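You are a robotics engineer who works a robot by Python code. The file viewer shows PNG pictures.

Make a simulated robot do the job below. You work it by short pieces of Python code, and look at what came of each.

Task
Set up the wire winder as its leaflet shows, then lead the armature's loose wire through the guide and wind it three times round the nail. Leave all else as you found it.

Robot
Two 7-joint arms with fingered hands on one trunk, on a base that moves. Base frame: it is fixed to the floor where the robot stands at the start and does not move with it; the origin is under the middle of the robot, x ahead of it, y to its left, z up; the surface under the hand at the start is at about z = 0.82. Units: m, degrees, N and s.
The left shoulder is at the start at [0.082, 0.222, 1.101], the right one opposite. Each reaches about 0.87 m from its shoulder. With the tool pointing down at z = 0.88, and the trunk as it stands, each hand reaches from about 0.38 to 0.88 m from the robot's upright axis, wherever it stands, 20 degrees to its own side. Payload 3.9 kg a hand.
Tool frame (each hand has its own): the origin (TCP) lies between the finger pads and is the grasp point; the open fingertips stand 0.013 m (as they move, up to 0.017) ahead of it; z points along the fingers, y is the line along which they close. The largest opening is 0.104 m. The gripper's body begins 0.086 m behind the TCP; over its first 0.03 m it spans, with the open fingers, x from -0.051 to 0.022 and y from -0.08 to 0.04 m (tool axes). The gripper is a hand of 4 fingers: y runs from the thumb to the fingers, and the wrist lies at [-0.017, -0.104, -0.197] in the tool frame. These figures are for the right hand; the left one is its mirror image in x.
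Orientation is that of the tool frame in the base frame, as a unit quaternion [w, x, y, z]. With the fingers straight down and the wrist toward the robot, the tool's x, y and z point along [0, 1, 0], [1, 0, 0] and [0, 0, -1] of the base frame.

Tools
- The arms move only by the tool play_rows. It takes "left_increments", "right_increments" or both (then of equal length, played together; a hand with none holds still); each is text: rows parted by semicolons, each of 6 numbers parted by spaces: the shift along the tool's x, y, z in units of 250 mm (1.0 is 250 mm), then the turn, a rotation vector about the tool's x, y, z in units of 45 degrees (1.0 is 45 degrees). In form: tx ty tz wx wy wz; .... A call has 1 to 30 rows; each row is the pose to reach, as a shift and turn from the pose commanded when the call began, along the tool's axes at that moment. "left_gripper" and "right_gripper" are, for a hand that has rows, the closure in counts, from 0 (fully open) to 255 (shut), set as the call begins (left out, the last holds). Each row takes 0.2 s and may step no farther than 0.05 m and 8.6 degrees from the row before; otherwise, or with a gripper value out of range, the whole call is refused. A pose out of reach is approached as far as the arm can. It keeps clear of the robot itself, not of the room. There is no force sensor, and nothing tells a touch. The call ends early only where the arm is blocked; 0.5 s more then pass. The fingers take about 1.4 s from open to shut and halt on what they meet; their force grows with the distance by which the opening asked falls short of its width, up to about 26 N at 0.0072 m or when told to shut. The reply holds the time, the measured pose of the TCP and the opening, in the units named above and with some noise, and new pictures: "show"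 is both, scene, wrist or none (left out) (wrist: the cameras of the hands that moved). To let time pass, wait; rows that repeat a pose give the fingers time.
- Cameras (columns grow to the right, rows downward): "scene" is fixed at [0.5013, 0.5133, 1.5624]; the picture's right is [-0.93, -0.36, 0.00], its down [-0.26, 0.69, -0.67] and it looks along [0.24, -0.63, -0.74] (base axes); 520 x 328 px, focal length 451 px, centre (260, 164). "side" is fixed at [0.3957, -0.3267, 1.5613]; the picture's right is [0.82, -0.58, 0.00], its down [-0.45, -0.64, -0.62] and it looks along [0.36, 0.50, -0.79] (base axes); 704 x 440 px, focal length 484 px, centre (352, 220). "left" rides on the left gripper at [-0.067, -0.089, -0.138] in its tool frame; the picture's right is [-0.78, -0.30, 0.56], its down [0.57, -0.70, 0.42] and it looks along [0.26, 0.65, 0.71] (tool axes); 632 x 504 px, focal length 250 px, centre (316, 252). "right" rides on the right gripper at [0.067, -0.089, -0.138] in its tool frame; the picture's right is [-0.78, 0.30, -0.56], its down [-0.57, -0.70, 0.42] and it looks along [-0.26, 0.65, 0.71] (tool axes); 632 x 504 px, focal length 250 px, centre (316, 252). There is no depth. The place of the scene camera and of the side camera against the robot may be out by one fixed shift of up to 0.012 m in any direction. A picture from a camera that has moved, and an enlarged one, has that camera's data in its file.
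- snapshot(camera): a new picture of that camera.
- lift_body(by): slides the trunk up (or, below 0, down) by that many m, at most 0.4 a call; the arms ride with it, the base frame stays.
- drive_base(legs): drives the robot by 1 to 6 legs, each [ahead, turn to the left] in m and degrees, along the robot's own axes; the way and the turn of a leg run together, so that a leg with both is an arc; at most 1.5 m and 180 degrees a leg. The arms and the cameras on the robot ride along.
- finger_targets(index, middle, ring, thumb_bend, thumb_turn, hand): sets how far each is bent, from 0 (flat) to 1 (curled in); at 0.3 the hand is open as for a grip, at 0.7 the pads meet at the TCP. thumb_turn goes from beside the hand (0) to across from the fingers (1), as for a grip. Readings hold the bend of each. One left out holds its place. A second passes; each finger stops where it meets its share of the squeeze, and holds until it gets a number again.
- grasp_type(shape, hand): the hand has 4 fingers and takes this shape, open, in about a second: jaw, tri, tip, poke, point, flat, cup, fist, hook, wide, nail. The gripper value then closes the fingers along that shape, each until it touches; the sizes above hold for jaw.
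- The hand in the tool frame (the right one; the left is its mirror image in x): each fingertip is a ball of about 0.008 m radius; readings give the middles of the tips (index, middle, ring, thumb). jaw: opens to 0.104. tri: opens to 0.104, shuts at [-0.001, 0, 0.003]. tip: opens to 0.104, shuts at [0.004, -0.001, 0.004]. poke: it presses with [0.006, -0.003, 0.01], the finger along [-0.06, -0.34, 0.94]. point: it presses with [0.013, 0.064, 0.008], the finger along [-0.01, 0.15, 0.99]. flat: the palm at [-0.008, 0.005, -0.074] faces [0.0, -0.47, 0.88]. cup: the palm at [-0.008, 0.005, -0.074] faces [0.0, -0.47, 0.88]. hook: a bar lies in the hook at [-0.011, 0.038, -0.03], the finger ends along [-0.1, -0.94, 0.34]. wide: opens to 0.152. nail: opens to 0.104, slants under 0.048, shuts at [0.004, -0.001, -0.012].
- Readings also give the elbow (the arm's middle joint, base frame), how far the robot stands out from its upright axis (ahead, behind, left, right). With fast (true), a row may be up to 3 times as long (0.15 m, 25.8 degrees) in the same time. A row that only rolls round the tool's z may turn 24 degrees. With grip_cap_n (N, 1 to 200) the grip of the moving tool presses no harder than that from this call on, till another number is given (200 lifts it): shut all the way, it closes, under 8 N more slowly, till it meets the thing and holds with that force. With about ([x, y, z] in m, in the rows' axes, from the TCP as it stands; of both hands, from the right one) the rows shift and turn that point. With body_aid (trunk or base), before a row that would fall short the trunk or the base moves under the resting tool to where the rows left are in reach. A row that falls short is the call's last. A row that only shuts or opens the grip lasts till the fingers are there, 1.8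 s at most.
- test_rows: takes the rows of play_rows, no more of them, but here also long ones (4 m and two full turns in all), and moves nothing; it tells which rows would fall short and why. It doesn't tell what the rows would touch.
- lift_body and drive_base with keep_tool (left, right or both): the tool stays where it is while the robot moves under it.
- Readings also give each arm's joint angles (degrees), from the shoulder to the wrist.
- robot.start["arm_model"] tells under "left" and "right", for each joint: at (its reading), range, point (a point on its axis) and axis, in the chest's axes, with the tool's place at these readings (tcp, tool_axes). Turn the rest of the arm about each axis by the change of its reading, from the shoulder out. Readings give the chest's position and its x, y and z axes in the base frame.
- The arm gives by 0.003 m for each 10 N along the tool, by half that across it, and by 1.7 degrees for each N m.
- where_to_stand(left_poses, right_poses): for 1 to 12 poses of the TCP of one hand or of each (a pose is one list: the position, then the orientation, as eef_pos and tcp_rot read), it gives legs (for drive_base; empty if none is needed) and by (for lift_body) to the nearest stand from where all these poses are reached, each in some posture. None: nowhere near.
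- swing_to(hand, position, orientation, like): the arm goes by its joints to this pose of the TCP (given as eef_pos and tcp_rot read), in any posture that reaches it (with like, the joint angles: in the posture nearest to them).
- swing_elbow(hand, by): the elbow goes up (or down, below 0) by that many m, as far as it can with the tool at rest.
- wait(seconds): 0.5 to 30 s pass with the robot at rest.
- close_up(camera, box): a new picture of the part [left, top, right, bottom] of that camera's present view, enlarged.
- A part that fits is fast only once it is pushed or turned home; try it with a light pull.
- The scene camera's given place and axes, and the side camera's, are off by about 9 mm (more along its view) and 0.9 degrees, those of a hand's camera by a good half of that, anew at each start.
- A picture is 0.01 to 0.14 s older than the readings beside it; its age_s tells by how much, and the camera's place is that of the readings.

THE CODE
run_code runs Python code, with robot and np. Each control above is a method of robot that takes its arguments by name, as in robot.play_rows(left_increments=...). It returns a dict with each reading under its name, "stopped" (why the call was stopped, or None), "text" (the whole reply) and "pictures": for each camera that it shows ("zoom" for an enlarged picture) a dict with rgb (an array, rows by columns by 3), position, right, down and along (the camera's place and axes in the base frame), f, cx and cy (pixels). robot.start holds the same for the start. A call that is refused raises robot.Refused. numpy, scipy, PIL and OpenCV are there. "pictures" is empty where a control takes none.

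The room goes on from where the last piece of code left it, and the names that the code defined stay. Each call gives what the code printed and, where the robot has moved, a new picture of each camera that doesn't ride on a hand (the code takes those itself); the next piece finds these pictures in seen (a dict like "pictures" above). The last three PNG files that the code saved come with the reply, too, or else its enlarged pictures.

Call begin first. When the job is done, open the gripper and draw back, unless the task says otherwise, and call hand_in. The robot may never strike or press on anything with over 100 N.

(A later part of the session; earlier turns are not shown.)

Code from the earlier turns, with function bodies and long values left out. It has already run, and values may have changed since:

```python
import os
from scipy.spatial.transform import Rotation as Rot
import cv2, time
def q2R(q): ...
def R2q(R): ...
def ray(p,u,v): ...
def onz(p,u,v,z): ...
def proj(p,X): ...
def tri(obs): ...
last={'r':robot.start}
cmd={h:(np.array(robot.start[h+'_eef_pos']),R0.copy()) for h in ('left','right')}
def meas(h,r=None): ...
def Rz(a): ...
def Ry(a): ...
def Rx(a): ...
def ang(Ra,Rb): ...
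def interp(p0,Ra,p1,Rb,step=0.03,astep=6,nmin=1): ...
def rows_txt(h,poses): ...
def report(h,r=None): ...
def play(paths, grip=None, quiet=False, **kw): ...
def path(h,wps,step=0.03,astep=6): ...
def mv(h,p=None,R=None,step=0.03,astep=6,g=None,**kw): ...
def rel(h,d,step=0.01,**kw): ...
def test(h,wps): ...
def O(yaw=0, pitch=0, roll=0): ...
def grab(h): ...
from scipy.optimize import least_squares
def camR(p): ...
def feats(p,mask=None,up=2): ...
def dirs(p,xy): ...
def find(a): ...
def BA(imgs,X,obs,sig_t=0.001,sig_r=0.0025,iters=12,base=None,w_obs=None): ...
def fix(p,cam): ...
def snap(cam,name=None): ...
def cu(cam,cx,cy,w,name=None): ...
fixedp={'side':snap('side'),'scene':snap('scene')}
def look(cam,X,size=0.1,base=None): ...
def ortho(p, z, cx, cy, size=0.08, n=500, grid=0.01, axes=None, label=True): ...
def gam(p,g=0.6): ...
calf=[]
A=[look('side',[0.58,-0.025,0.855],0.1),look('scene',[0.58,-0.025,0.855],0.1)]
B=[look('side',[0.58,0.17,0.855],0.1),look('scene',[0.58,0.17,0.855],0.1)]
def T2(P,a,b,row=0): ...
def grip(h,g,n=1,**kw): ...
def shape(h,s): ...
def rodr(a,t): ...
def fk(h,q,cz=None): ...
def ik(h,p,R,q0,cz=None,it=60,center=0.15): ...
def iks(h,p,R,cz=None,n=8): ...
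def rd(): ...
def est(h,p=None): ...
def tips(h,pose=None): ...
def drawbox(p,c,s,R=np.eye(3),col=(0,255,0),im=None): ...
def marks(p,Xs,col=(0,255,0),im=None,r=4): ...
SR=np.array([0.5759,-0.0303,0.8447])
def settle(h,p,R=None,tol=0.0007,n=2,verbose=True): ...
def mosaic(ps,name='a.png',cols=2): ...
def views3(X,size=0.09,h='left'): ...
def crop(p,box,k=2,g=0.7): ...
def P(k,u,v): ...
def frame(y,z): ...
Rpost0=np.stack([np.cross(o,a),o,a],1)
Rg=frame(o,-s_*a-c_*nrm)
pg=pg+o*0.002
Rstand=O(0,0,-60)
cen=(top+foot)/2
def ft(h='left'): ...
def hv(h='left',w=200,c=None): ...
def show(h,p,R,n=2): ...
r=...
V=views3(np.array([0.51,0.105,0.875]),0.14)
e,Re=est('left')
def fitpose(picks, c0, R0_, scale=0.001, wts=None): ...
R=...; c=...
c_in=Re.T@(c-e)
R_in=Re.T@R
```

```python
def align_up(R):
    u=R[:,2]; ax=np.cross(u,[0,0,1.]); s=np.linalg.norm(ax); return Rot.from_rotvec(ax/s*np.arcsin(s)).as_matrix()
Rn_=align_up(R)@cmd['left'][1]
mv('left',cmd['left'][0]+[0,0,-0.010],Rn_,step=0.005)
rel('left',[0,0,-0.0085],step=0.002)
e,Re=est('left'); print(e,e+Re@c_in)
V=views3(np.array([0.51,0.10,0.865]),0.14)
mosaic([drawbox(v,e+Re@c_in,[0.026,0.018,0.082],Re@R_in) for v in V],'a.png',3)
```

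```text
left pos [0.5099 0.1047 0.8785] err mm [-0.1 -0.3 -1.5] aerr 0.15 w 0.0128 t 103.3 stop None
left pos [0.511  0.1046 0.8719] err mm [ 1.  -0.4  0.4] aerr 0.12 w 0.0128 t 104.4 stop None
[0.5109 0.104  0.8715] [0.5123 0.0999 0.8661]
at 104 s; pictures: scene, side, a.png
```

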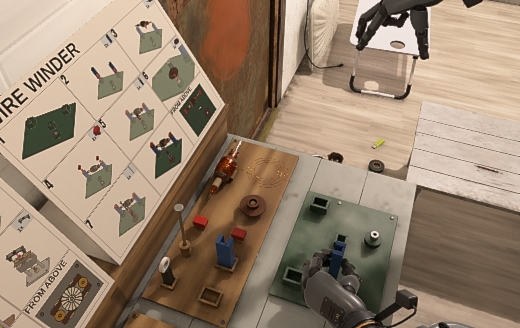

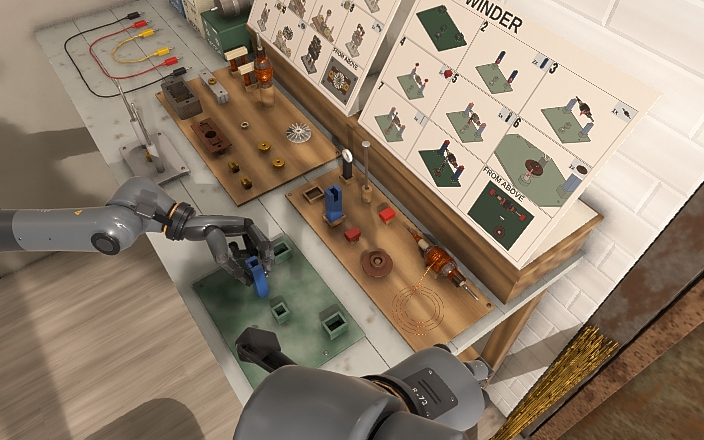

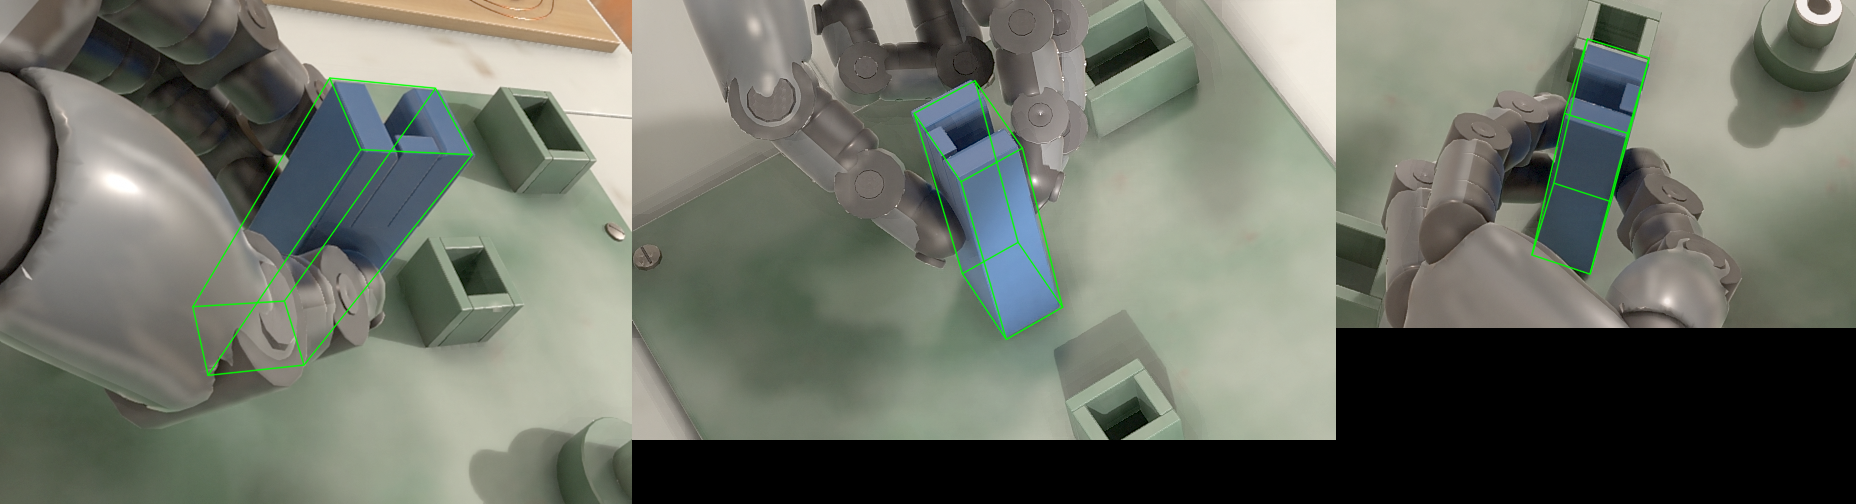

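```python
rel('left',[0,0,-0.0015],step=0.001); ft(); print(est('left')[0])
grip('left',190); ft()
grip('left',140); ft()
p0,R_=cmd['left']
play({'left':path('left',[(p0-R_[:,2]*0.06,None),(p0+[-0.02,0.10,0.09],None)],0.015)})
X=np.array([0.512,0.10,0.865])
V=views3(X,0.14)
mosaic([drawbox(v,[0.5123,0.0999,0.865],[0.026,0.018,0.082],Rz(-90)) for v in V],'a.png',3)
```

```text
left pos [0.5109 0.1045 0.8714] err mm [ 0.9 -0.5  1.4] aerr 0.34 w 0.0136 t 105.2 stop None
105.2 0.0136 [[-7.5, 14.7, 3.8], [11.3, 14.2, 3.4], [29.7, -3.3, -63.9], [0.0, -13.9, 3.2]] [0.66, 0.66, 1.0, 0.65, 1.0]
[0.5095 0.1037 0.872 ]
106.6 0.0263 [[-8.6, 20.8, 3.7], [10.8, 20.8, 4.0], [30.1, -7.1, -54.6], [-0.2, -22.2, 2.6]] [0.6, 0.6, 0.95, 0.6, 1.0]
107.4 0.0449 [[-10.2, 30.8, 3.6], [10.9, 31.0, 4.5], [29.5, -7.1, -54.2], [0.3, -30.5, 2.8]] [0.52, 0.52, 0.95, 0.54, 1.0]
left pos [0.4893 0.2034 0.9602] err mm [-0.7 -1.6  0.2] aerr 0.02 w 0.045 t 109.9 stop None
at 110 s; pictures: scene, side, a.png
```

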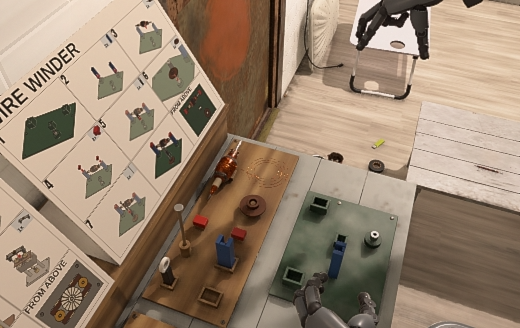

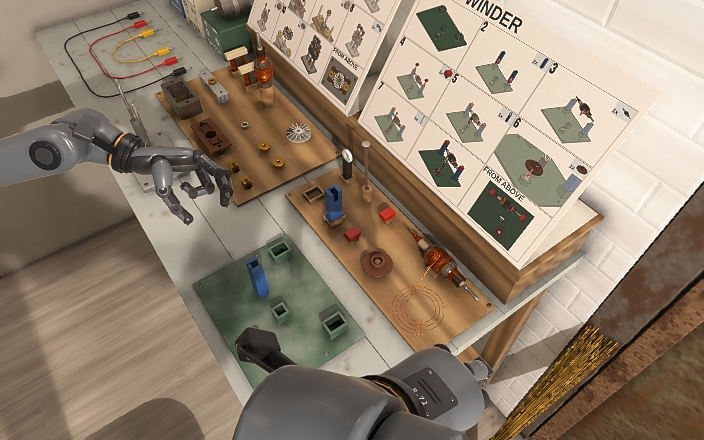

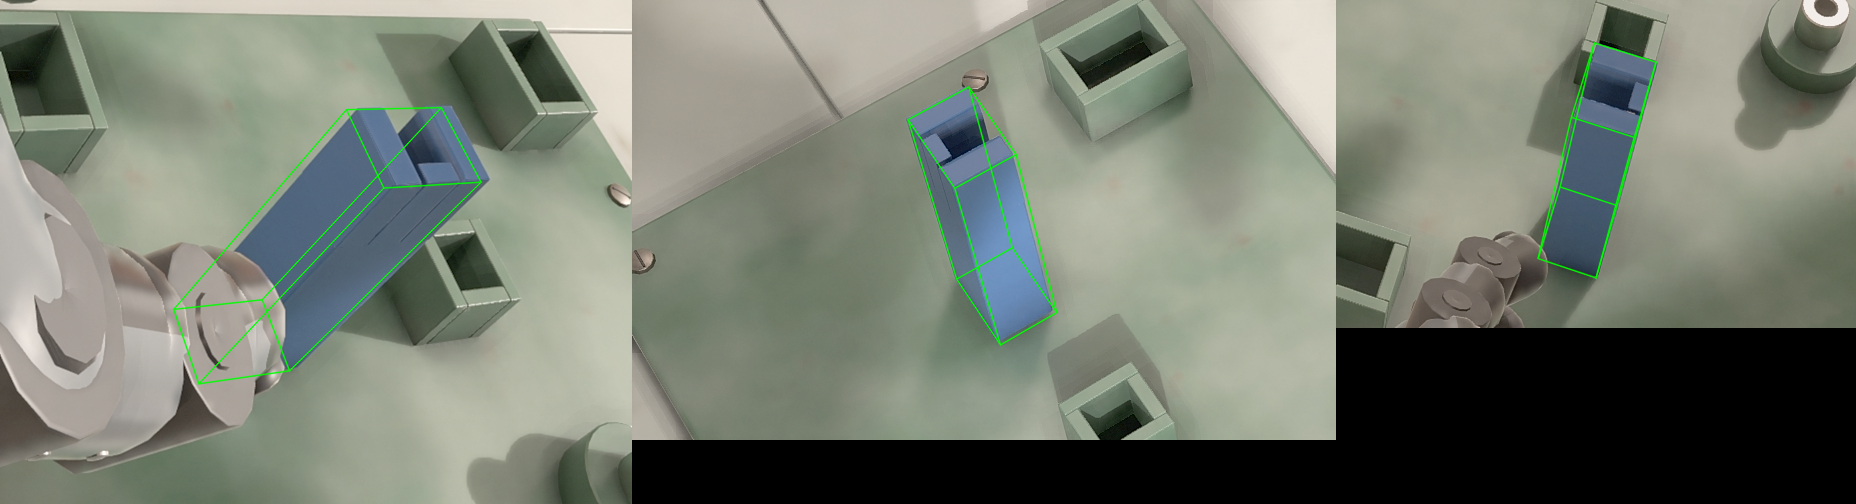

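```python
LP=[0.47,0.38,1.13]
play({'left':path('left',[([0.49,0.24,1.06],O(0,0,-30)),(LP,O(0))],0.04,8)})
def swing(h,p,R,like=None):
    a=dict(hand=h,position=[float(x) for x in p],orientation=R2q(R))
    if like is not None: a['like']=[float(x) for x in like]
    r=robot.swing_to(**a); last['r']=r
    cmd[h]=(np.array(p,float),R) if not r['stopped'] else meas(h,r)
    report(h); print(r[h+'_joint angles']); return r
mv('right',[0.48,-0.22,1.13],O(0))
r=swing('right',[0.48,-0.15,1.13],O(0),like=[60,60,-50,120,55,-86,65])
Rr=O(0,0,-40)
test('right',[([0.50,0.05,1.0],O(0,0,-20)),([0.512,0.10,0.95],Rr),([0.512,0.10,0.868],Rr),([0.512,0.10,0.91],Rr),([0.55,0.02,0.91],O(45,0,-40)),([0.576,-0.03,0.90],O(90,0,-40)),([0.576,-0.03,0.865],O(90,0,-40))])
```

```text
left pos [0.469  0.3797 1.1308] err mm [-1.  -0.3  0.8] aerr 0.34 w 0.045 t 112.0 stop None
right pos [ 0.4809 -0.2215  1.1279] err mm [ 0.9 -1.5 -2.1] aerr 0.00 w 0.1025 t 113.1 stop None
right pos [ 0.4807 -0.1494  1.1301] err mm [0.7 0.6 0.1] aerr 0.18 w 0.1025 t 118.4 stop None
[87.6, 83.6, -46.0, 132.5, 89.5, -92.7, 70.9]
every row is in reach
right fingertips at the last pose, as now bent (base frame): [[0.569, 0.028, 0.855], [0.587, 0.03, 0.869], [0.564, -0.037, 0.926], [0.577, -0.091, 0.864]]
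at 118 s; pictures: scene, side
```

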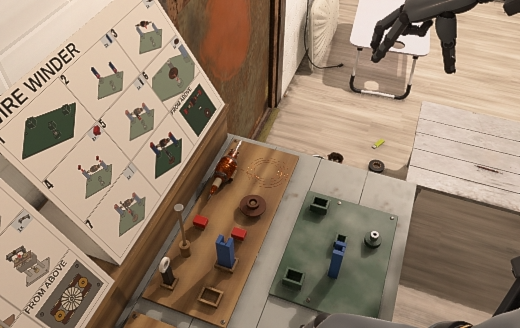

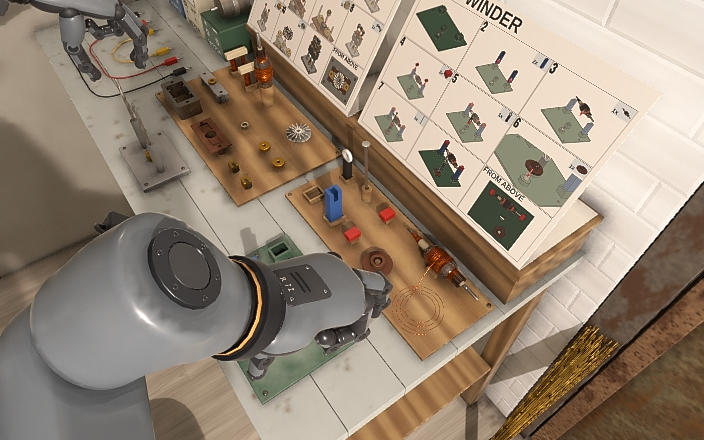

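```python
cA=np.array([0.5123,0.0992,0.865])
pg=np.array([0.5123,0.1022,0.8735])
play({'right':path('right',[([0.50,0.05,1.02],O(0,0,-20)),(pg-Rr[:,2]*0.08+[0,0,0.02],Rr),(pg-Rr[:,2]*0.05,Rr)],0.03,7)},grip={'right':145})
ft('right'); print(last['r']['right_joint angles'])
V=views3(cA,0.14,'right')
mosaic([marks(v,tips('right'),im=drawbox(v,cA,[0.026,0.018,0.082],Rz(-90))) for v in V],'a.png',3)
```

```text
right pos [0.5129 0.1349 0.9127] err mm [0.6 0.6 0.9] aerr 0.33 w 0.0445 t 122.0 stop None
122.0 0.0445 [[10.4, 30.3, 4.3], [-11.3, 30.5, 4.3], [-29.9, -6.3, -55.2], [0.2, -31.2, 3.7]] [0.53, 0.53, 0.95, 0.52, 1.0]
[112.7, 1.3, -97.4, 78.6, 76.8, -102.1, 81.9]
at 122 s; pictures: scene, side, a.png
```

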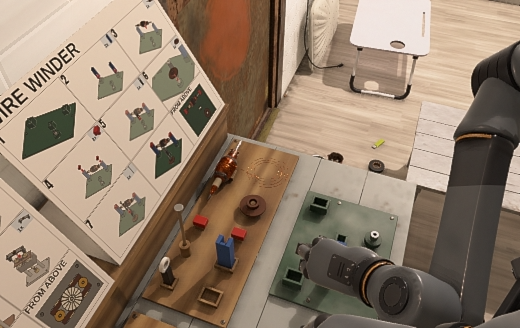

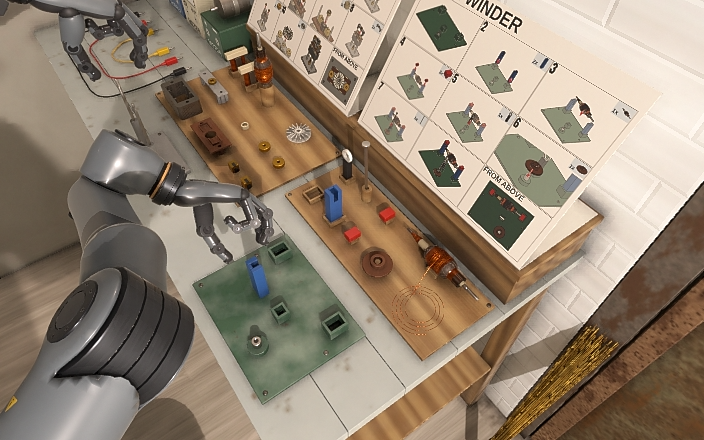

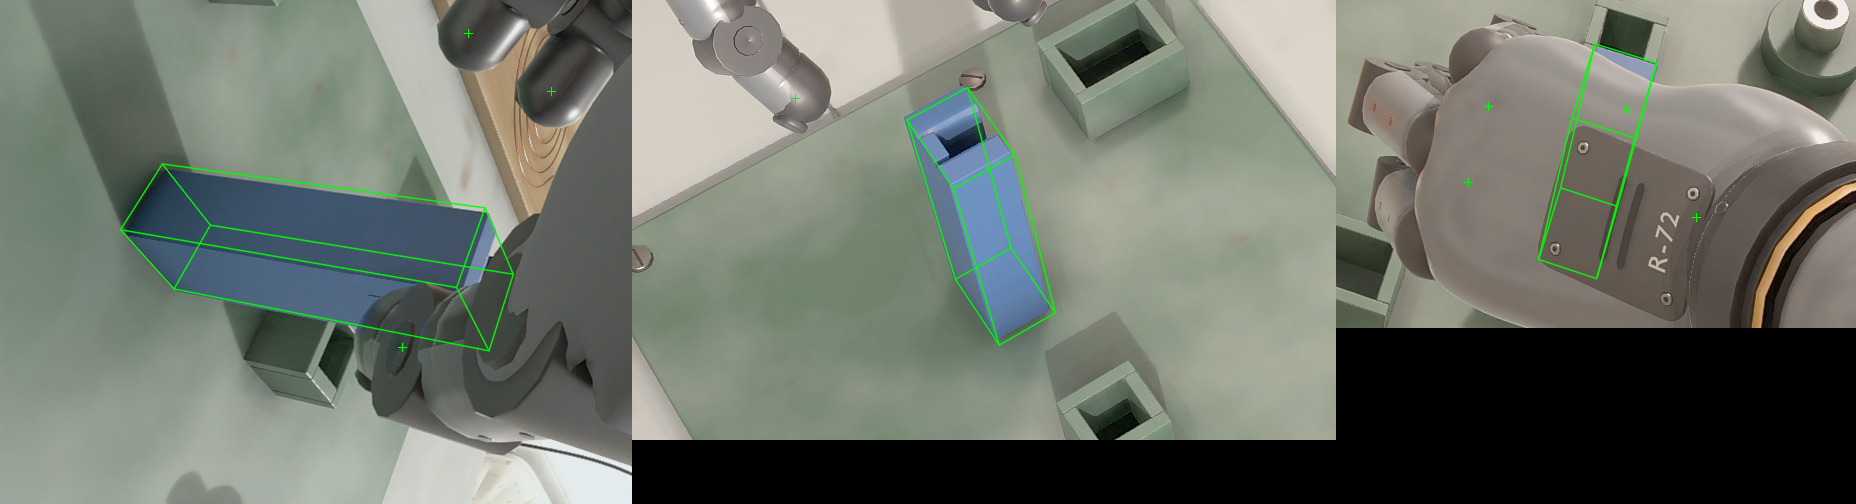

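```python
pg=np.array([0.5117,0.1028,0.874])
mv('right',pg,None,step=0.01); settle('right',pg,n=1)
grip('right',200); ft('right')
grip('right',255); ft('right'); rd(); ft('right')
V0=views3(cA,0.14,'right')
rel('right',[0,0,0.004],step=0.002); rd(); ft('right')
V=views3(cA,0.14,'right')
mosaic([marks(v,tips('right'),im=drawbox(v,cA,[0.026,0.018,0.082],Rz(-90))) for v in V0[:2]]+V[:2],'a.png',2)
```

```text
right pos [0.5136 0.1035 0.8732] err mm [ 1.9  0.7 -0.8] aerr 0.24 w 0.0445 t 123.4 stop None
settled [0.5109 0.1026 0.8742] err [-0.8 -0.2  0.2] cmd off [-1.4 -0.3  0.1]
125.4 0.0229 [[8.1, 19.5, 3.9], [-10.2, 18.2, 3.6], [-29.9, -6.3, -55.2], [-0.1, -21.3, 1.6]] [0.61, 0.61, 0.95, 0.61, 1.0]
126.3 0.0145 [[7.4, 12.5, 4.0], [-11.7, 13.9, 2.6], [-30.4, -6.5, -56.2], [0.0, -15.9, 2.5]] [0.66, 0.66, 0.96, 0.64, 1.0]
126.8 0.0105 [[7.4, 12.5, 4.0], [-11.0, 12.5, 4.4], [-30.2, -7.1, -60.9], [-0.8, -14.9, 1.9]] [0.66, 0.66, 0.99, 0.64, 1.0]
right pos [0.5109 0.1026 0.8784] err mm [0.6 0.1 0.3] aerr 0.33 w 0.0104 t 127.5 stop None
128.0 0.0104 [[7.4, 12.5, 4.0], [-11.0, 12.5, 4.4], [-30.5, -4.9, -64.3], [-0.8, -14.9, 1.9]] [0.66, 0.66, 1.0, 0.64, 1.0]
at 128 s; pictures: scene, side, a.png
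```

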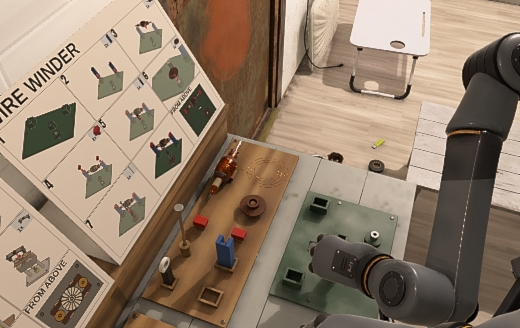

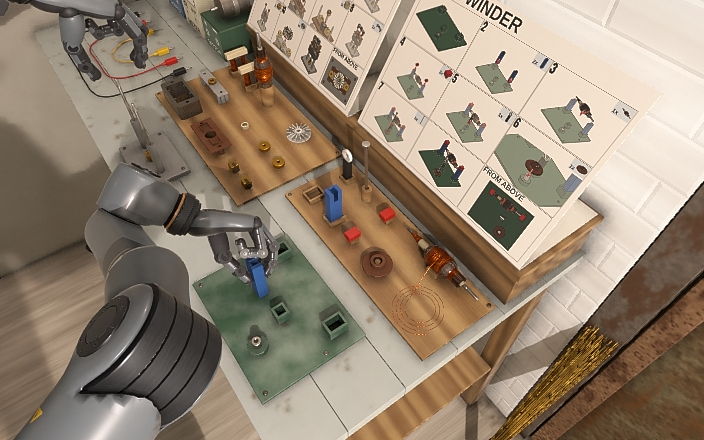

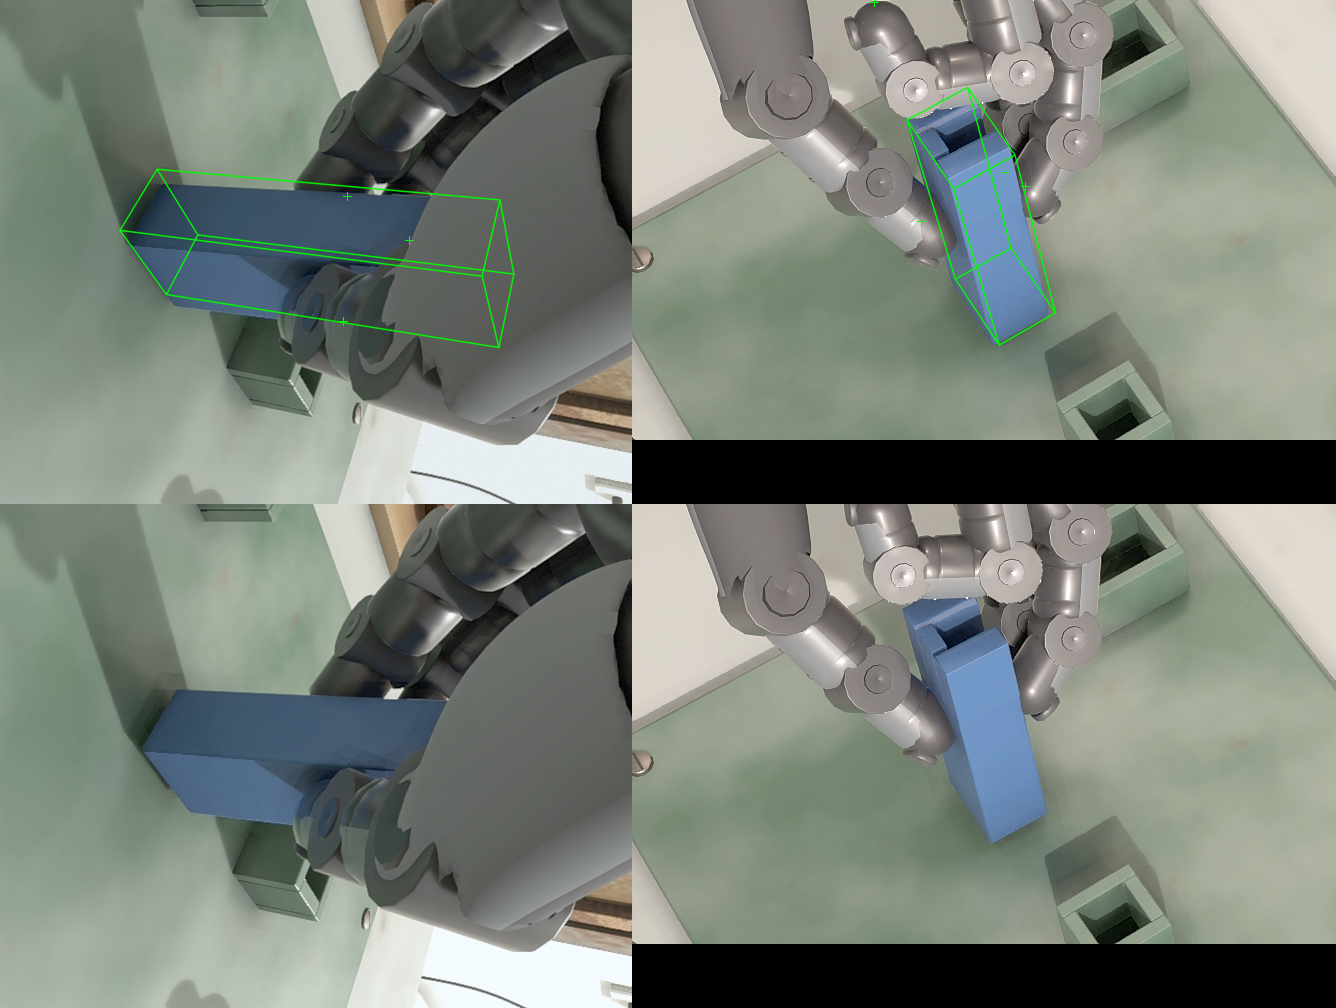

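```python
L=[hv('right',240,(260,300))]
p0=cmd['right'][0].copy()
play({'right':path('right',[(p0+[-0.03,0,0],None),(p0+[-0.03,0.02,0],None),(p0,None)],0.02)}); ft('right'); rd(); rd(); ft('right'); L.append(hv('right',240,(260,300)))
mosaic(L,'a.png',2)
```

```text
right pos [0.5105 0.103  0.8782] err mm [0.2 0.5 0.1] aerr 0.33 w 0.0104 t 129.6 stop None
129.6 0.0104 [[7.4, 12.5, 4.0], [-11.0, 12.5, 4.4], [-30.5, -4.9, -64.3], [-0.8, -14.9, 1.9]] [0.66, 0.66, 1.0, 0.64, 1.0]
130.6 0.0104 [[7.4, 12.5, 4.0], [-11.9, 13.5, 3.2], [-30.8, -4.0, -66.1], [-0.1, -14.8, 1.6]] [0.66, 0.66, 1.0, 0.64, 1.0]
at 131 s; pictures: scene, side, a.png
```

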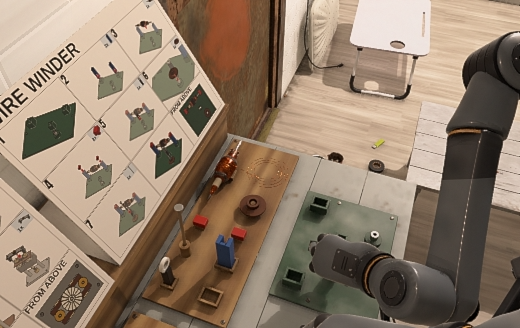

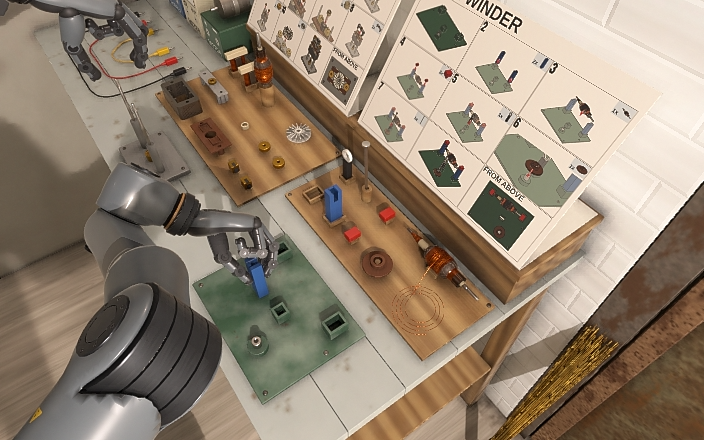

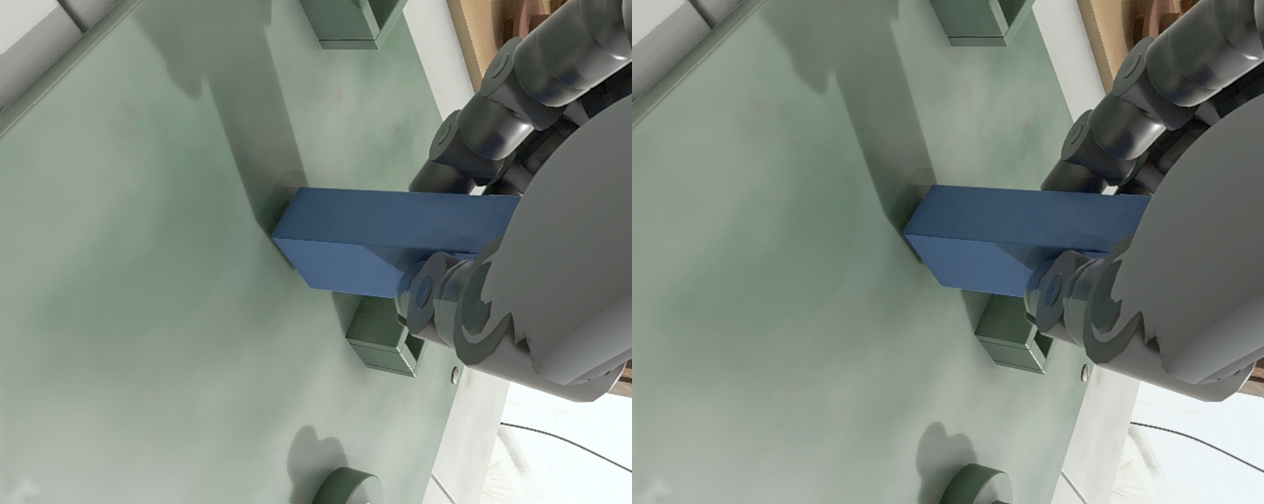

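```python
Rp=O(90,0,-40)
r=play({'right':path('right',[([0.511,0.1026,0.915],None),([0.55,0.03,0.915],O(45,0,-40)),([0.573,-0.030,0.915],Rp),([0.573,-0.030,0.902],Rp)],0.012,5)}); ft('right'); print(r['right_joint angles'],r['right_elbow'])
V=views3(SR+[0,0,0.012],0.10,'right')
mosaic(V,'a.png',3); print(est('right'))
```

```text
right pos [ 0.5726 -0.0294  0.9029] err mm [-0.4  0.6  0.9] aerr 0.23 w 0.0105 t 135.9 stop None
135.9 0.0105 [[7.4, 12.5, 4.0], [-11.9, 13.5, 3.2], [-30.8, -4.0, -66.1], [-0.1, -14.8, 1.6]] [0.66, 0.67, 1.0, 0.64, 1.0]
[105.5, 68.3, -119.1, 122.6, 21.3, -13.1, 30.6] [0.2856, -0.4029, 1.2096]
(array([ 0.5723, -0.0294,  0.9039]), array([[-0.7655, -0.0009,  0.6435],
       [ 0.0017,  1.    ,  0.0034],
       [-0.6435,  0.0037, -0.7655]]))
at 136 s; pictures: scene, side, a.png
```

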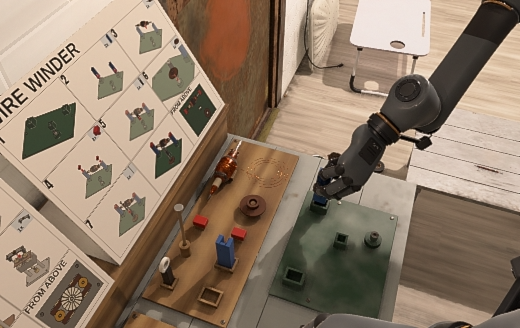

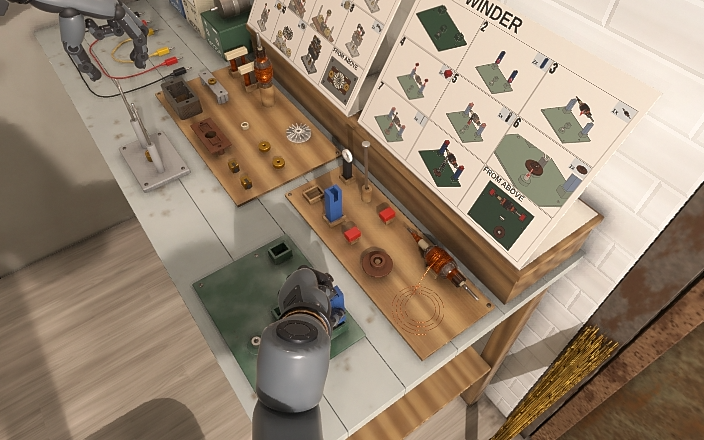

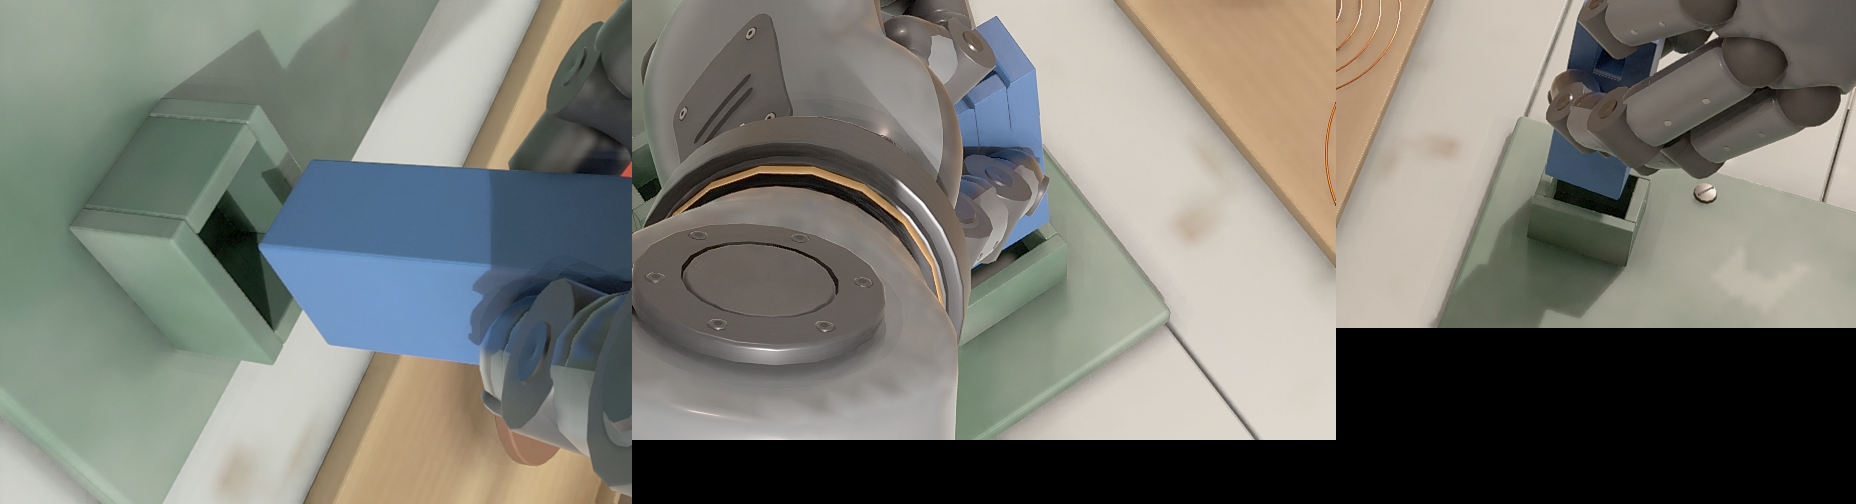

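```python
from scipy.ndimage import map_coordinates, gaussian_filter
def boxedges(s,c=(0,0,0),inner=False):
    s=np.array(s,float)/2; E=[]
    for ax in range(3):
        o=[i for i in range(3) if i!=ax]
        for s1 in(-1,1):
            for s2 in(-1,1):
                a_=np.zeros(3);a_[o[0]]=s1*s[o[0]];a_[o[1]]=s2*s[o[1]]; b_=a_.copy(); a_[ax]=-s[ax]; b_[ax]=s[ax]
                n1=np.zeros(3);n1[o[0]]=s1;n2=np.zeros(3);n2[o[1]]=s2
                E.append((a_+c,b_+c,n1,n2))
    return E
def sockedges(ix,iy,wall=0.004,h=0.019):
    E=[e for e in boxedges([ix+2*wall,iy+2*wall,h],np.array([0,0,-h/2])) if max(e[0][2],e[1][2])>-1e-6]
    up=np.array([0,0,1.])
    for e in boxedges([ix,iy,h],np.array([0,0,-h/2])):
        if min(e[0][2],e[1][2])>-1e-6: E.append((e[0],e[1],up,up))
    return E
def iscol(rgb,col):
    r,g,b=rgb[...,0],rgb[...,1],rgb[...,2]
    if col=='blue': return (b>r+22)&(b>g+8)
    if col=='green': return (g>r+4)&(g>b+3)
    if col=='red': return (r>g*1.45)&(r>b*1.45)
    return np.ones(r.shape,bool)
def edgefit(V,E,c,R,col=None,both=False,dof=(1,1,1,1,1,1),rng_mm=(1.5,1.0,0.7,0.5),verbose=True,shift=False):
    ims=[gaussian_filter(v['rgb'].astype(np.float32),(0.8,0.8,0)) for v in V]; dof=np.array(dof,float)
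    for rm in rng_mm:
        rows=[];pts=[]
        for k,v in enumerate(V):
            for a_,b_,n1,n2 in E:
                A_,B_=c+R@a_,c+R@b_; w=v['position']-(A_+B_)/2; w/=np.linalg.norm(w)
                if max((R@n1)@w,(R@n2)@w)<0.08: continue
                n=max(3,int(np.linalg.norm(B_-A_)/0.0012)); t=np.linspace(0.08,0.92,n)[:,None]
                Xs=A_+(B_-A_)*t; uv=proj(v,Xs); d=uv[-1]-uv[0]
                if np.linalg.norm(d)<6: continue
                d/=np.linalg.norm(d); nn=np.array([-d[1],d[0]])
                mmpp=((A_+B_)/2-v['position'])@v['along']/v['f']*1000
                L=int(np.ceil(rm/mmpp))+3; s=np.arange(-L,L+0.01,0.5)
                Q=uv[:,None,:]+s[None,:,None]*nn-0.5
                H_,W_=ims[k].shape[:2]; ok=(Q.min((1,2))>1)&(Q[...,0].max(1)<W_-2)&(Q[...,1].max(1)<H_-2)
                pr=np.stack([map_coordinates(ims[k][...,ch],[Q[...,1],Q[...,0]],order=1) for ch in range(3)],-1)
                g=np.linalg.norm(pr[:,2:]-pr[:,:-2],axis=2); g[:,:4]=0; g[:,-4:]=0
                j=g.argmax(1); ii=np.arange(n); ok&=(g[ii,j]>4)&(j>4)&(j<g.shape[1]-5)
                c1=iscol(pr[ii,np.clip(j-4,0,len(s)-1)],col); c2=iscol(pr[ii,np.clip(j+6,0,len(s)-1)],col)
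                ok&=(c1&c2) if both else (c1|c2)
                for i in np.where(ok)[0]:
                    rows.append((k,a_+(b_-a_)*t[i],uv[i]+s[j[i]+1]*nn,nn,mmpp))
        K=np.array([r_[0] for r_ in rows]); Mp=np.array([r_[1] for r_ in rows]); U=np.array([r_[2] for r_ in rows]); Nn=np.array([r_[3] for r_ in rows]); mp=np.array([r_[4] for r_ in rows])
        def res(x):
            x=x*dof; Xs=c+x[:3]/1000+Mp@(Rot.from_rotvec(x[3:]/57.3).as_matrix()@R).T; o=np.zeros(len(K))
            for k,v in enumerate(V):
                m=K==k
                if m.any(): o[m]=((proj(v,Xs[m])-U[m])*Nn[m]).sum(1)*mp[m]
            return np.r_[o,x*0.03]
        s_=least_squares(res,np.zeros(6),loss='cauchy',f_scale=max(0.15,rm/4))
        x=s_.x*dof; c=c+x[:3]/1000; R=Rot.from_rotvec(x[3:]/57.3).as_matrix()@R
    o=s_.fun[:-6]
    if verbose: print('fit c',np.round(c*1000,2),'n',[int((K==k).sum()) for k in range(len(V))],'med',np.round([np.median(np.abs(o[K==k])) if (K==k).any() else -1 for k in range(len(V))],2),'euler xyz',np.round(Rot.from_matrix(R).as_euler('xyz',degrees=True),2))
    return c,R
def drawE(v,E,c,R,col=(0,255,0),im=None):
    im=v['rgb'].copy() if im is None else im
    for a_,b_,n1,n2 in E:
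        A_,B_=c+R@a_,c+R@b_; w=v['position']-(A_+B_)/2
        if max((R@n1)@w,(R@n2)@w)<0: continue
        for u in proj(v,A_+(B_-A_)*np.linspace(0,1,max(4,int(np.linalg.norm(B_-A_)/0.0015)))[:,None])-0.5:
            cv2.circle(im,tuple(np.round(u*16).astype(int)),10,col,-1,cv2.LINE_AA,4)
    return im
EP=boxedges([0.026,0.018,0.082]); ES=sockedges(0.027,0.019)
c,R=fitpose([(0,260,245,(-13,-9,-41)),(0,313,160,(-13,9,-41)),(0,329,345,(13,-9,-41)),(2,1546,174,(13,9,-41)),(2,1618,200,(-13,9,-41)),(1,1050,222,(13,-9,-41)),(1,1036,69,(13,-9,41)),(1,997,16,(13,9,41))],np.array([0.576,-0.03,0.895]),np.eye(3))
c,R=edgefit(V,EP,c,R,'blue')
cs,Rs=edgefit(A+[],ES,SR+[0,0,0.0003],np.eye(3),'green',dof=(1,1,1,0,0,1))
for k in range(3): edgefit([V[k]],ES,cs,Rs,'green',both=True,dof=(1,1,0,0,0,0) if k else (0,1,1,0,0,0))
print('foot',c-R[:,2]*0.041)
mosaic([drawE(v,ES,cs,Rs,(255,0,0),drawE(v,EP,c,R)) for v in V],'a.png',3)
```

```text
res mm [-0.8  0.1 -0.  -0.6 -0.4  0.3 -0.7 -0.5  0.2 -0.2 -0.6 -1.6  0.1  0.2 -0.1 -0.5]
c [ 0.5759 -0.03    0.8969] up [-0.0451 -0.0193  0.9988] rotvec deg [ 1.1639 -2.5618 -2.4708]
fit c [576.03 -29.6  896.83] n [139, 91, 47] med [0.22 0.08 0.14] euler xyz [ 1.29 -2.78 -1.71]
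fit c [575.68 -30.1  844.56] n [208, 164] med [0.13 0.16] euler xyz [0.   0.   0.32]
fit c [575.68 -32.41 846.36] n [98] med [0.09] euler xyz [0.   0.   0.32]
fit c [575.77 -29.65 844.56] n [47] med [0.02] euler xyz [0.   0.   0.32]
fit c [575.53 -30.05 844.56] n [55] med [0.15] euler xyz [0.   0.   0.32]
foot [ 0.578  -0.0287  0.8559]
at 136 s; pictures: a.png
```

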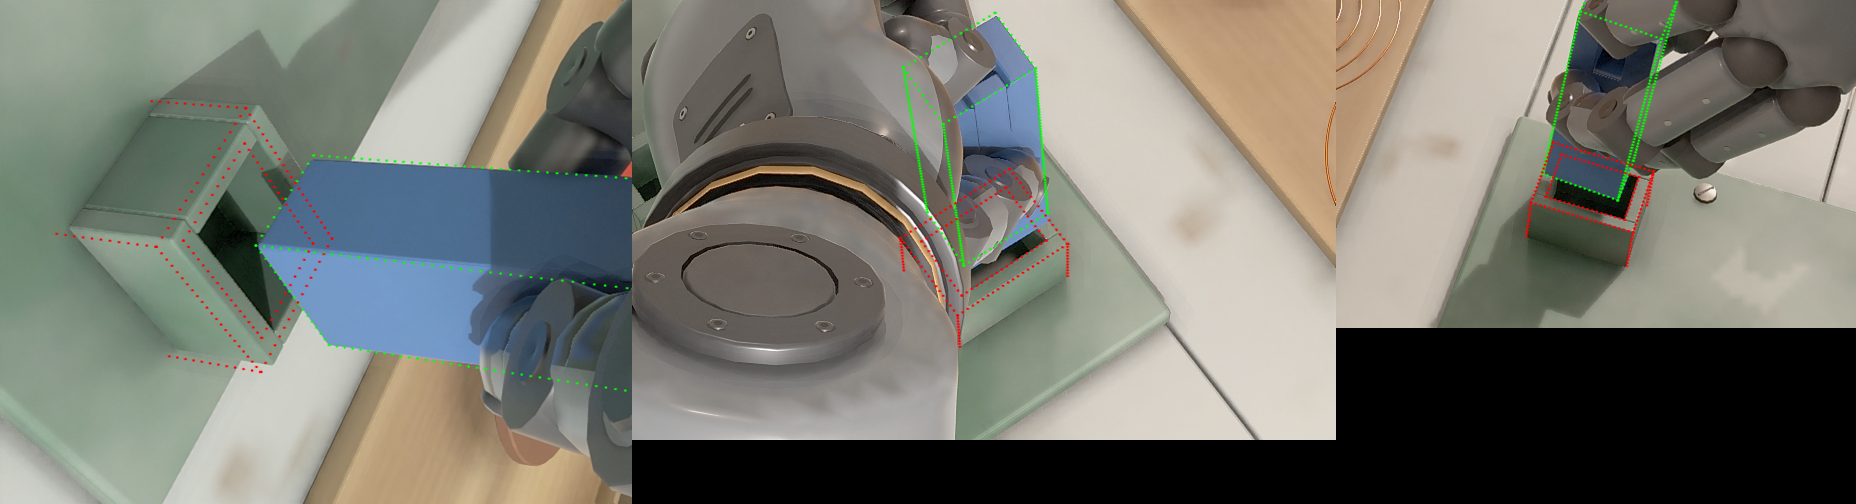

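```python
SRm=(cs.copy(),Rs.copy())
def anchor(v,E,c,R,col='green',both=True,init=None):
    c1,_=edgefit([v],E,c if init is None else c+init,R,col,both=both,dof=(1,1,1,0,0,0),rng_mm=(2.0,1.5,1.0,0.7,0.5),verbose=False)
    print('anchor shift mm',np.round((c1-c)*1e3,2),'in cam',np.round(camR(v).T@(c1-c)*1e3,2)); q=dict(v); q['position']=v['position']-(c1-c); return q
V[0]=anchor(V[0],ES,*SRm,init=np.array([0,-0.001,0.0015]))
c,R=edgefit(V,EP,c,R,'blue',rng_mm=(2.5,1.5,1,0.7,0.5))
print('foot',c-R[:,2]*0.041)
mosaic([drawE(v,ES,cs,Rs,(255,0,0),drawE(v,EP,c,R)) for v in V],'a.png',3)
```

```text
anchor shift mm [ 3.01 -0.52 -1.13] in cam [-0.49  2.44  2.11]
fit c [575.76 -28.11 895.77] n [116, 62, 33] med [0.25 0.32 0.11] euler xyz [ 2.39 -1.86 -2.84]
foot [ 0.5772 -0.0265  0.8548]
at 136 s; pictures: a.png
```

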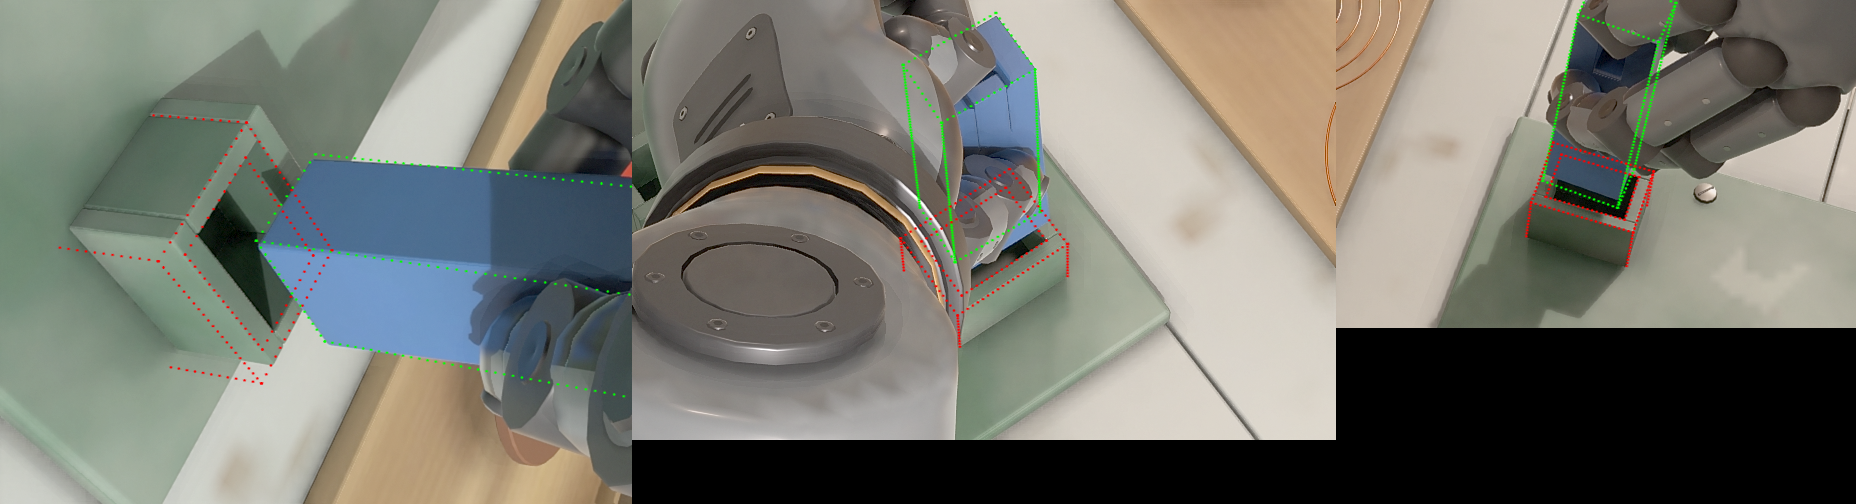

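```python
V=views3(SR+[0,0,0.012],0.10,'right')
v=V[0]
pk=[((172,241),(-17.5,-13.5,0)),((259,105),(-17.5,13.5,0)),((274,364),(17.5,-13.5,0)),((199,232),(-13.5,-9.5,0)),((257,140),(-13.5,9.5,0)),((272,331),(13.5,-9.5,0))]
for uv,m in pk: print(uv,proj(v,cs+Rs@np.array(m)/1000))
print(v['position'],v['f'],v['cx'],v['cy'])
z=gam(look('right',SR+[0,0,0.004],0.03))
mosaic([z,drawE(z,ES,cs,Rs,(255,0,0))],'a.png',2)
```

```text
(172, 241) [156.1115 246.8445]
(259, 105) [245.6383 108.1334]
(274, 364) [260.722 371.968]
(199, 232) [183.4409 240.6872]
(257, 140) [244.662  143.5409]
(272, 331) [261.6795 337.8513]
[ 0.4369 -0.1163  0.9688] 1201.1 609.4 51.0
at 136 s; pictures: a.png
```

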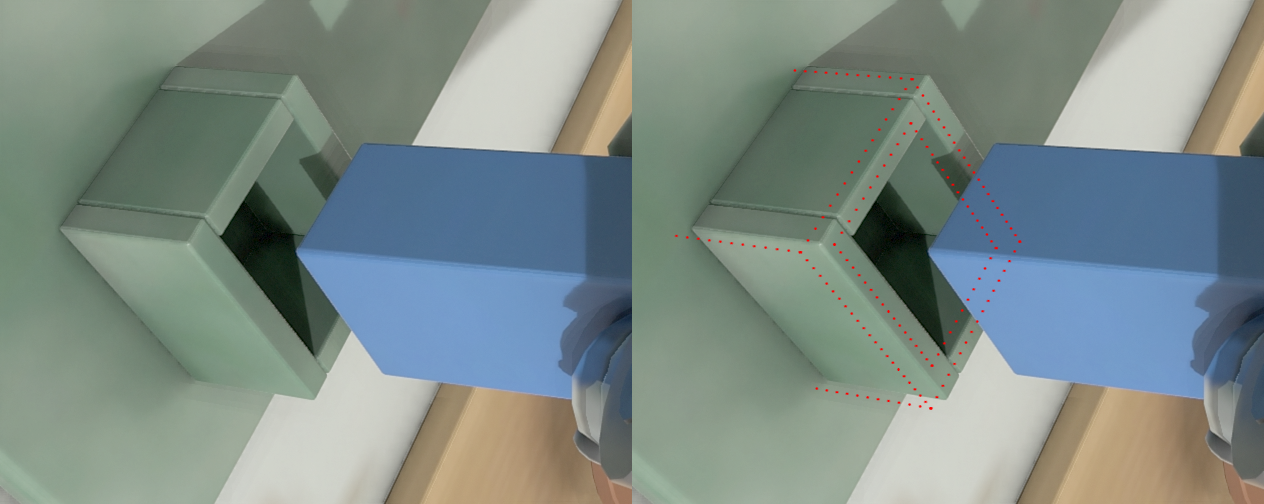

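```python
cal2=[]
def keep(h):
    p=robot.snapshot(camera=h)['pictures'][h]; p['hand']=h; p['tcp']=meas(h); cal2.append(p)
keep('right')
def anchor_pts(v,pk,c,R):
    Xs=np.array([c+R@np.array(m)/1000 for uv,m in pk]); uv=np.array([u for u,m in pk],float)
    w=c-v['position']; w/=np.linalg.norm(w)
    def res(x):
        q=dict(v); q['position']=v['position']+x/1000; return np.r_[(proj(q,Xs)-uv).ravel(),3*(x@w)]
    s=least_squares(res,np.zeros(3)); print('cam shift',s.x,'res px',np.round(s.fun[:-1],1))
    q=dict(v); q['position']=v['position']+s.x/1000; return q
V[0]=anchor_pts(V[0],pk,cs,Rs); mosaic(V,'a.png',3)
c,R=fitpose([(0,260,245,(-13,-9,-41)),(0,313,160,(-13,9,-41)),(0,329,345,(13,-9,-41)),(2,1546,174,(13,9,-41)),(2,1618,200,(-13,9,-41)),(1,1050,222,(13,-9,-41)),(1,1036,69,(13,-9,41)),(1,997,16,(13,9,41))],np.array([0.576,-0.03,0.895]),np.eye(3))
EP=boxedges([0.0257,0.0177,0.082])
c,R=edgefit(V,EP,c,R,'blue',rng_mm=(1,0.7,0.5))
print('foot',c-R[:,2]*0.041)
mosaic([drawE(v,ES,cs,Rs,(255,0,0),drawE(v,EP,c,R)) for v in V],'a.png',3)
```

```text
cam shift [-0.64   -1.7878 -1.1838] res px [-0.8 -0.7 -0.2 -2.  -0.6  1.5 -1.1  2.4  0.8 -1.8  2.3  0.6]
res mm [-0.4 -0.   0.  -0.7 -0.   0.1 -0.5 -0.2  0.4 -0.1  0.1 -0.1  0.1  0.1 -0.1 -0.3]
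c [ 0.5761 -0.0303  0.8954] up [-0.0394  0.0034  0.9992] rotvec deg [-0.1515 -2.2644 -2.2663]
fit c [576.28 -30.11 895.04] n [153, 103, 48] med [0.14 0.1  0.14] euler xyz [-0.23 -2.24 -2.86]
foot [ 0.5779 -0.0304  0.8541]
at 136 s; pictures: a.png
```

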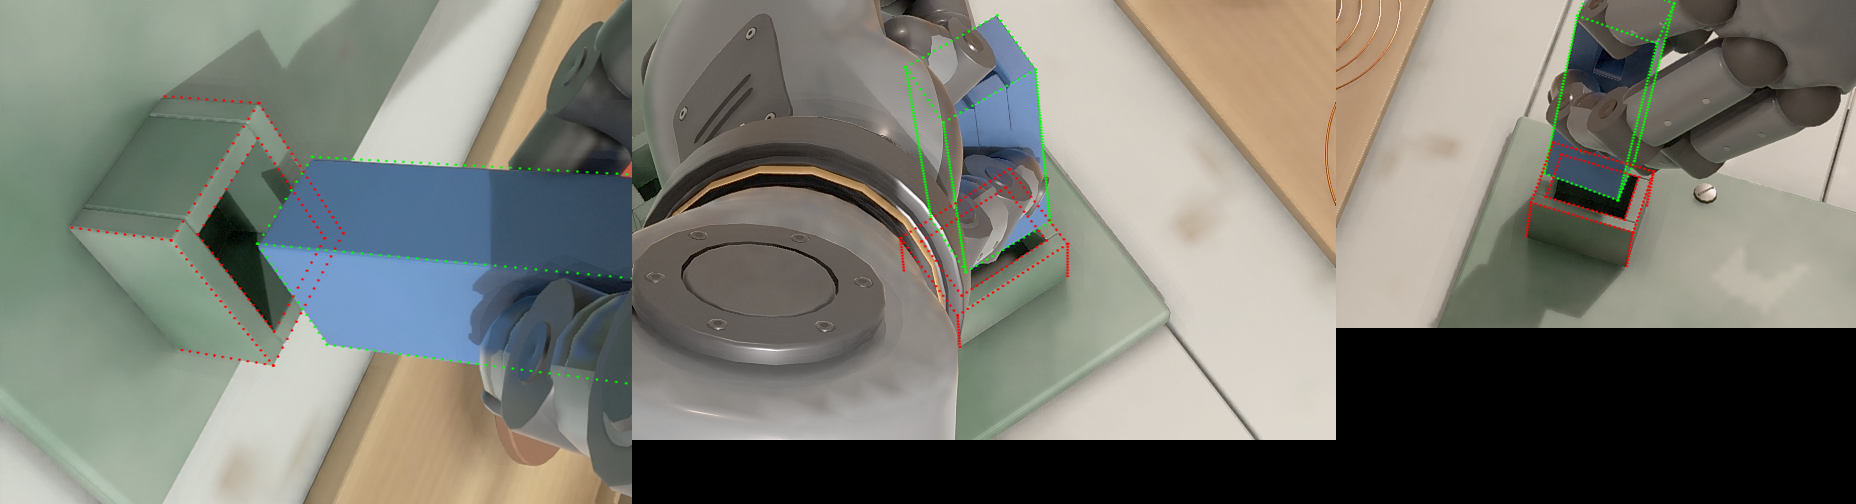

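```python
def correct(h,c,R,ct,Rt,step=0.003,**kw):
    dR=Rt@R.T; p,Rh=cmd[h]; e,_=meas(h)
    return mv(h,p+(ct+dR@(e-c))-e,dR@Rh,step=step,astep=2,quiet=True,**kw)
def anchor(v,E,c,R,shift0,col='green',both=True):
    q=dict(v); q['position']=v['position']+shift0
    Rv=camR(v); 
    c1,_=edgefit([q],E,c,R,col,both=both,dof=(1,1,1,0,0,0),rng_mm=(1.0,0.7,0.5),verbose=False)
    d=c1-c; w=(c-q['position']); w/=np.linalg.norm(w); d=d-w*(d@w)
    q['position']=q['position']-d; print('anchor',np.round((shift0-d)*1e3,2)); return q,shift0-d
sh=np.array([-0.64,-1.79,-1.18])/1000
ct=cs+[0,0,0.041+0.0025]
correct('right',c,R,ct,Rs); ft('right')
def meas_post(h,ct,Rt,sock,sh,size=0.10):
    V=views3(sock[0]+[0,0,0.012],size,h)
    V[0],sh=anchor(V[0],ES,*sock,sh)
    c,R=edgefit(V,EP,ct,Rt,'blue',rng_mm=(2,1.5,1,0.7,0.5))
    print('foot-rim mm',np.round((c-R[:,2]*0.041-sock[0])*1e3,2))
    mosaic([drawE(v,ES,*sock,(255,0,0),drawE(v,EP,c,R)) for v in V],'a.png',3)
    return c,R,sh
c,R,sh=meas_post('right',ct,Rs,SRm,sh)
```

```text
137.1 0.0105 [[7.4, 12.5, 4.0], [-11.9, 13.5, 3.2], [-30.8, -4.0, -66.1], [-0.1, -14.8, 1.6]] [0.66, 0.67, 1.0, 0.64, 1.0]
anchor [ 0.93 -1.91  0.46]
fit c [576.47 -29.79 887.62] n [162, 81, 51] med [0.32 0.09 0.09] euler xyz [-0.38  0.05  0.74]
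foot-rim mm [0.75 0.04 2.06]
at 137 s; pictures: scene, side, a.png
```

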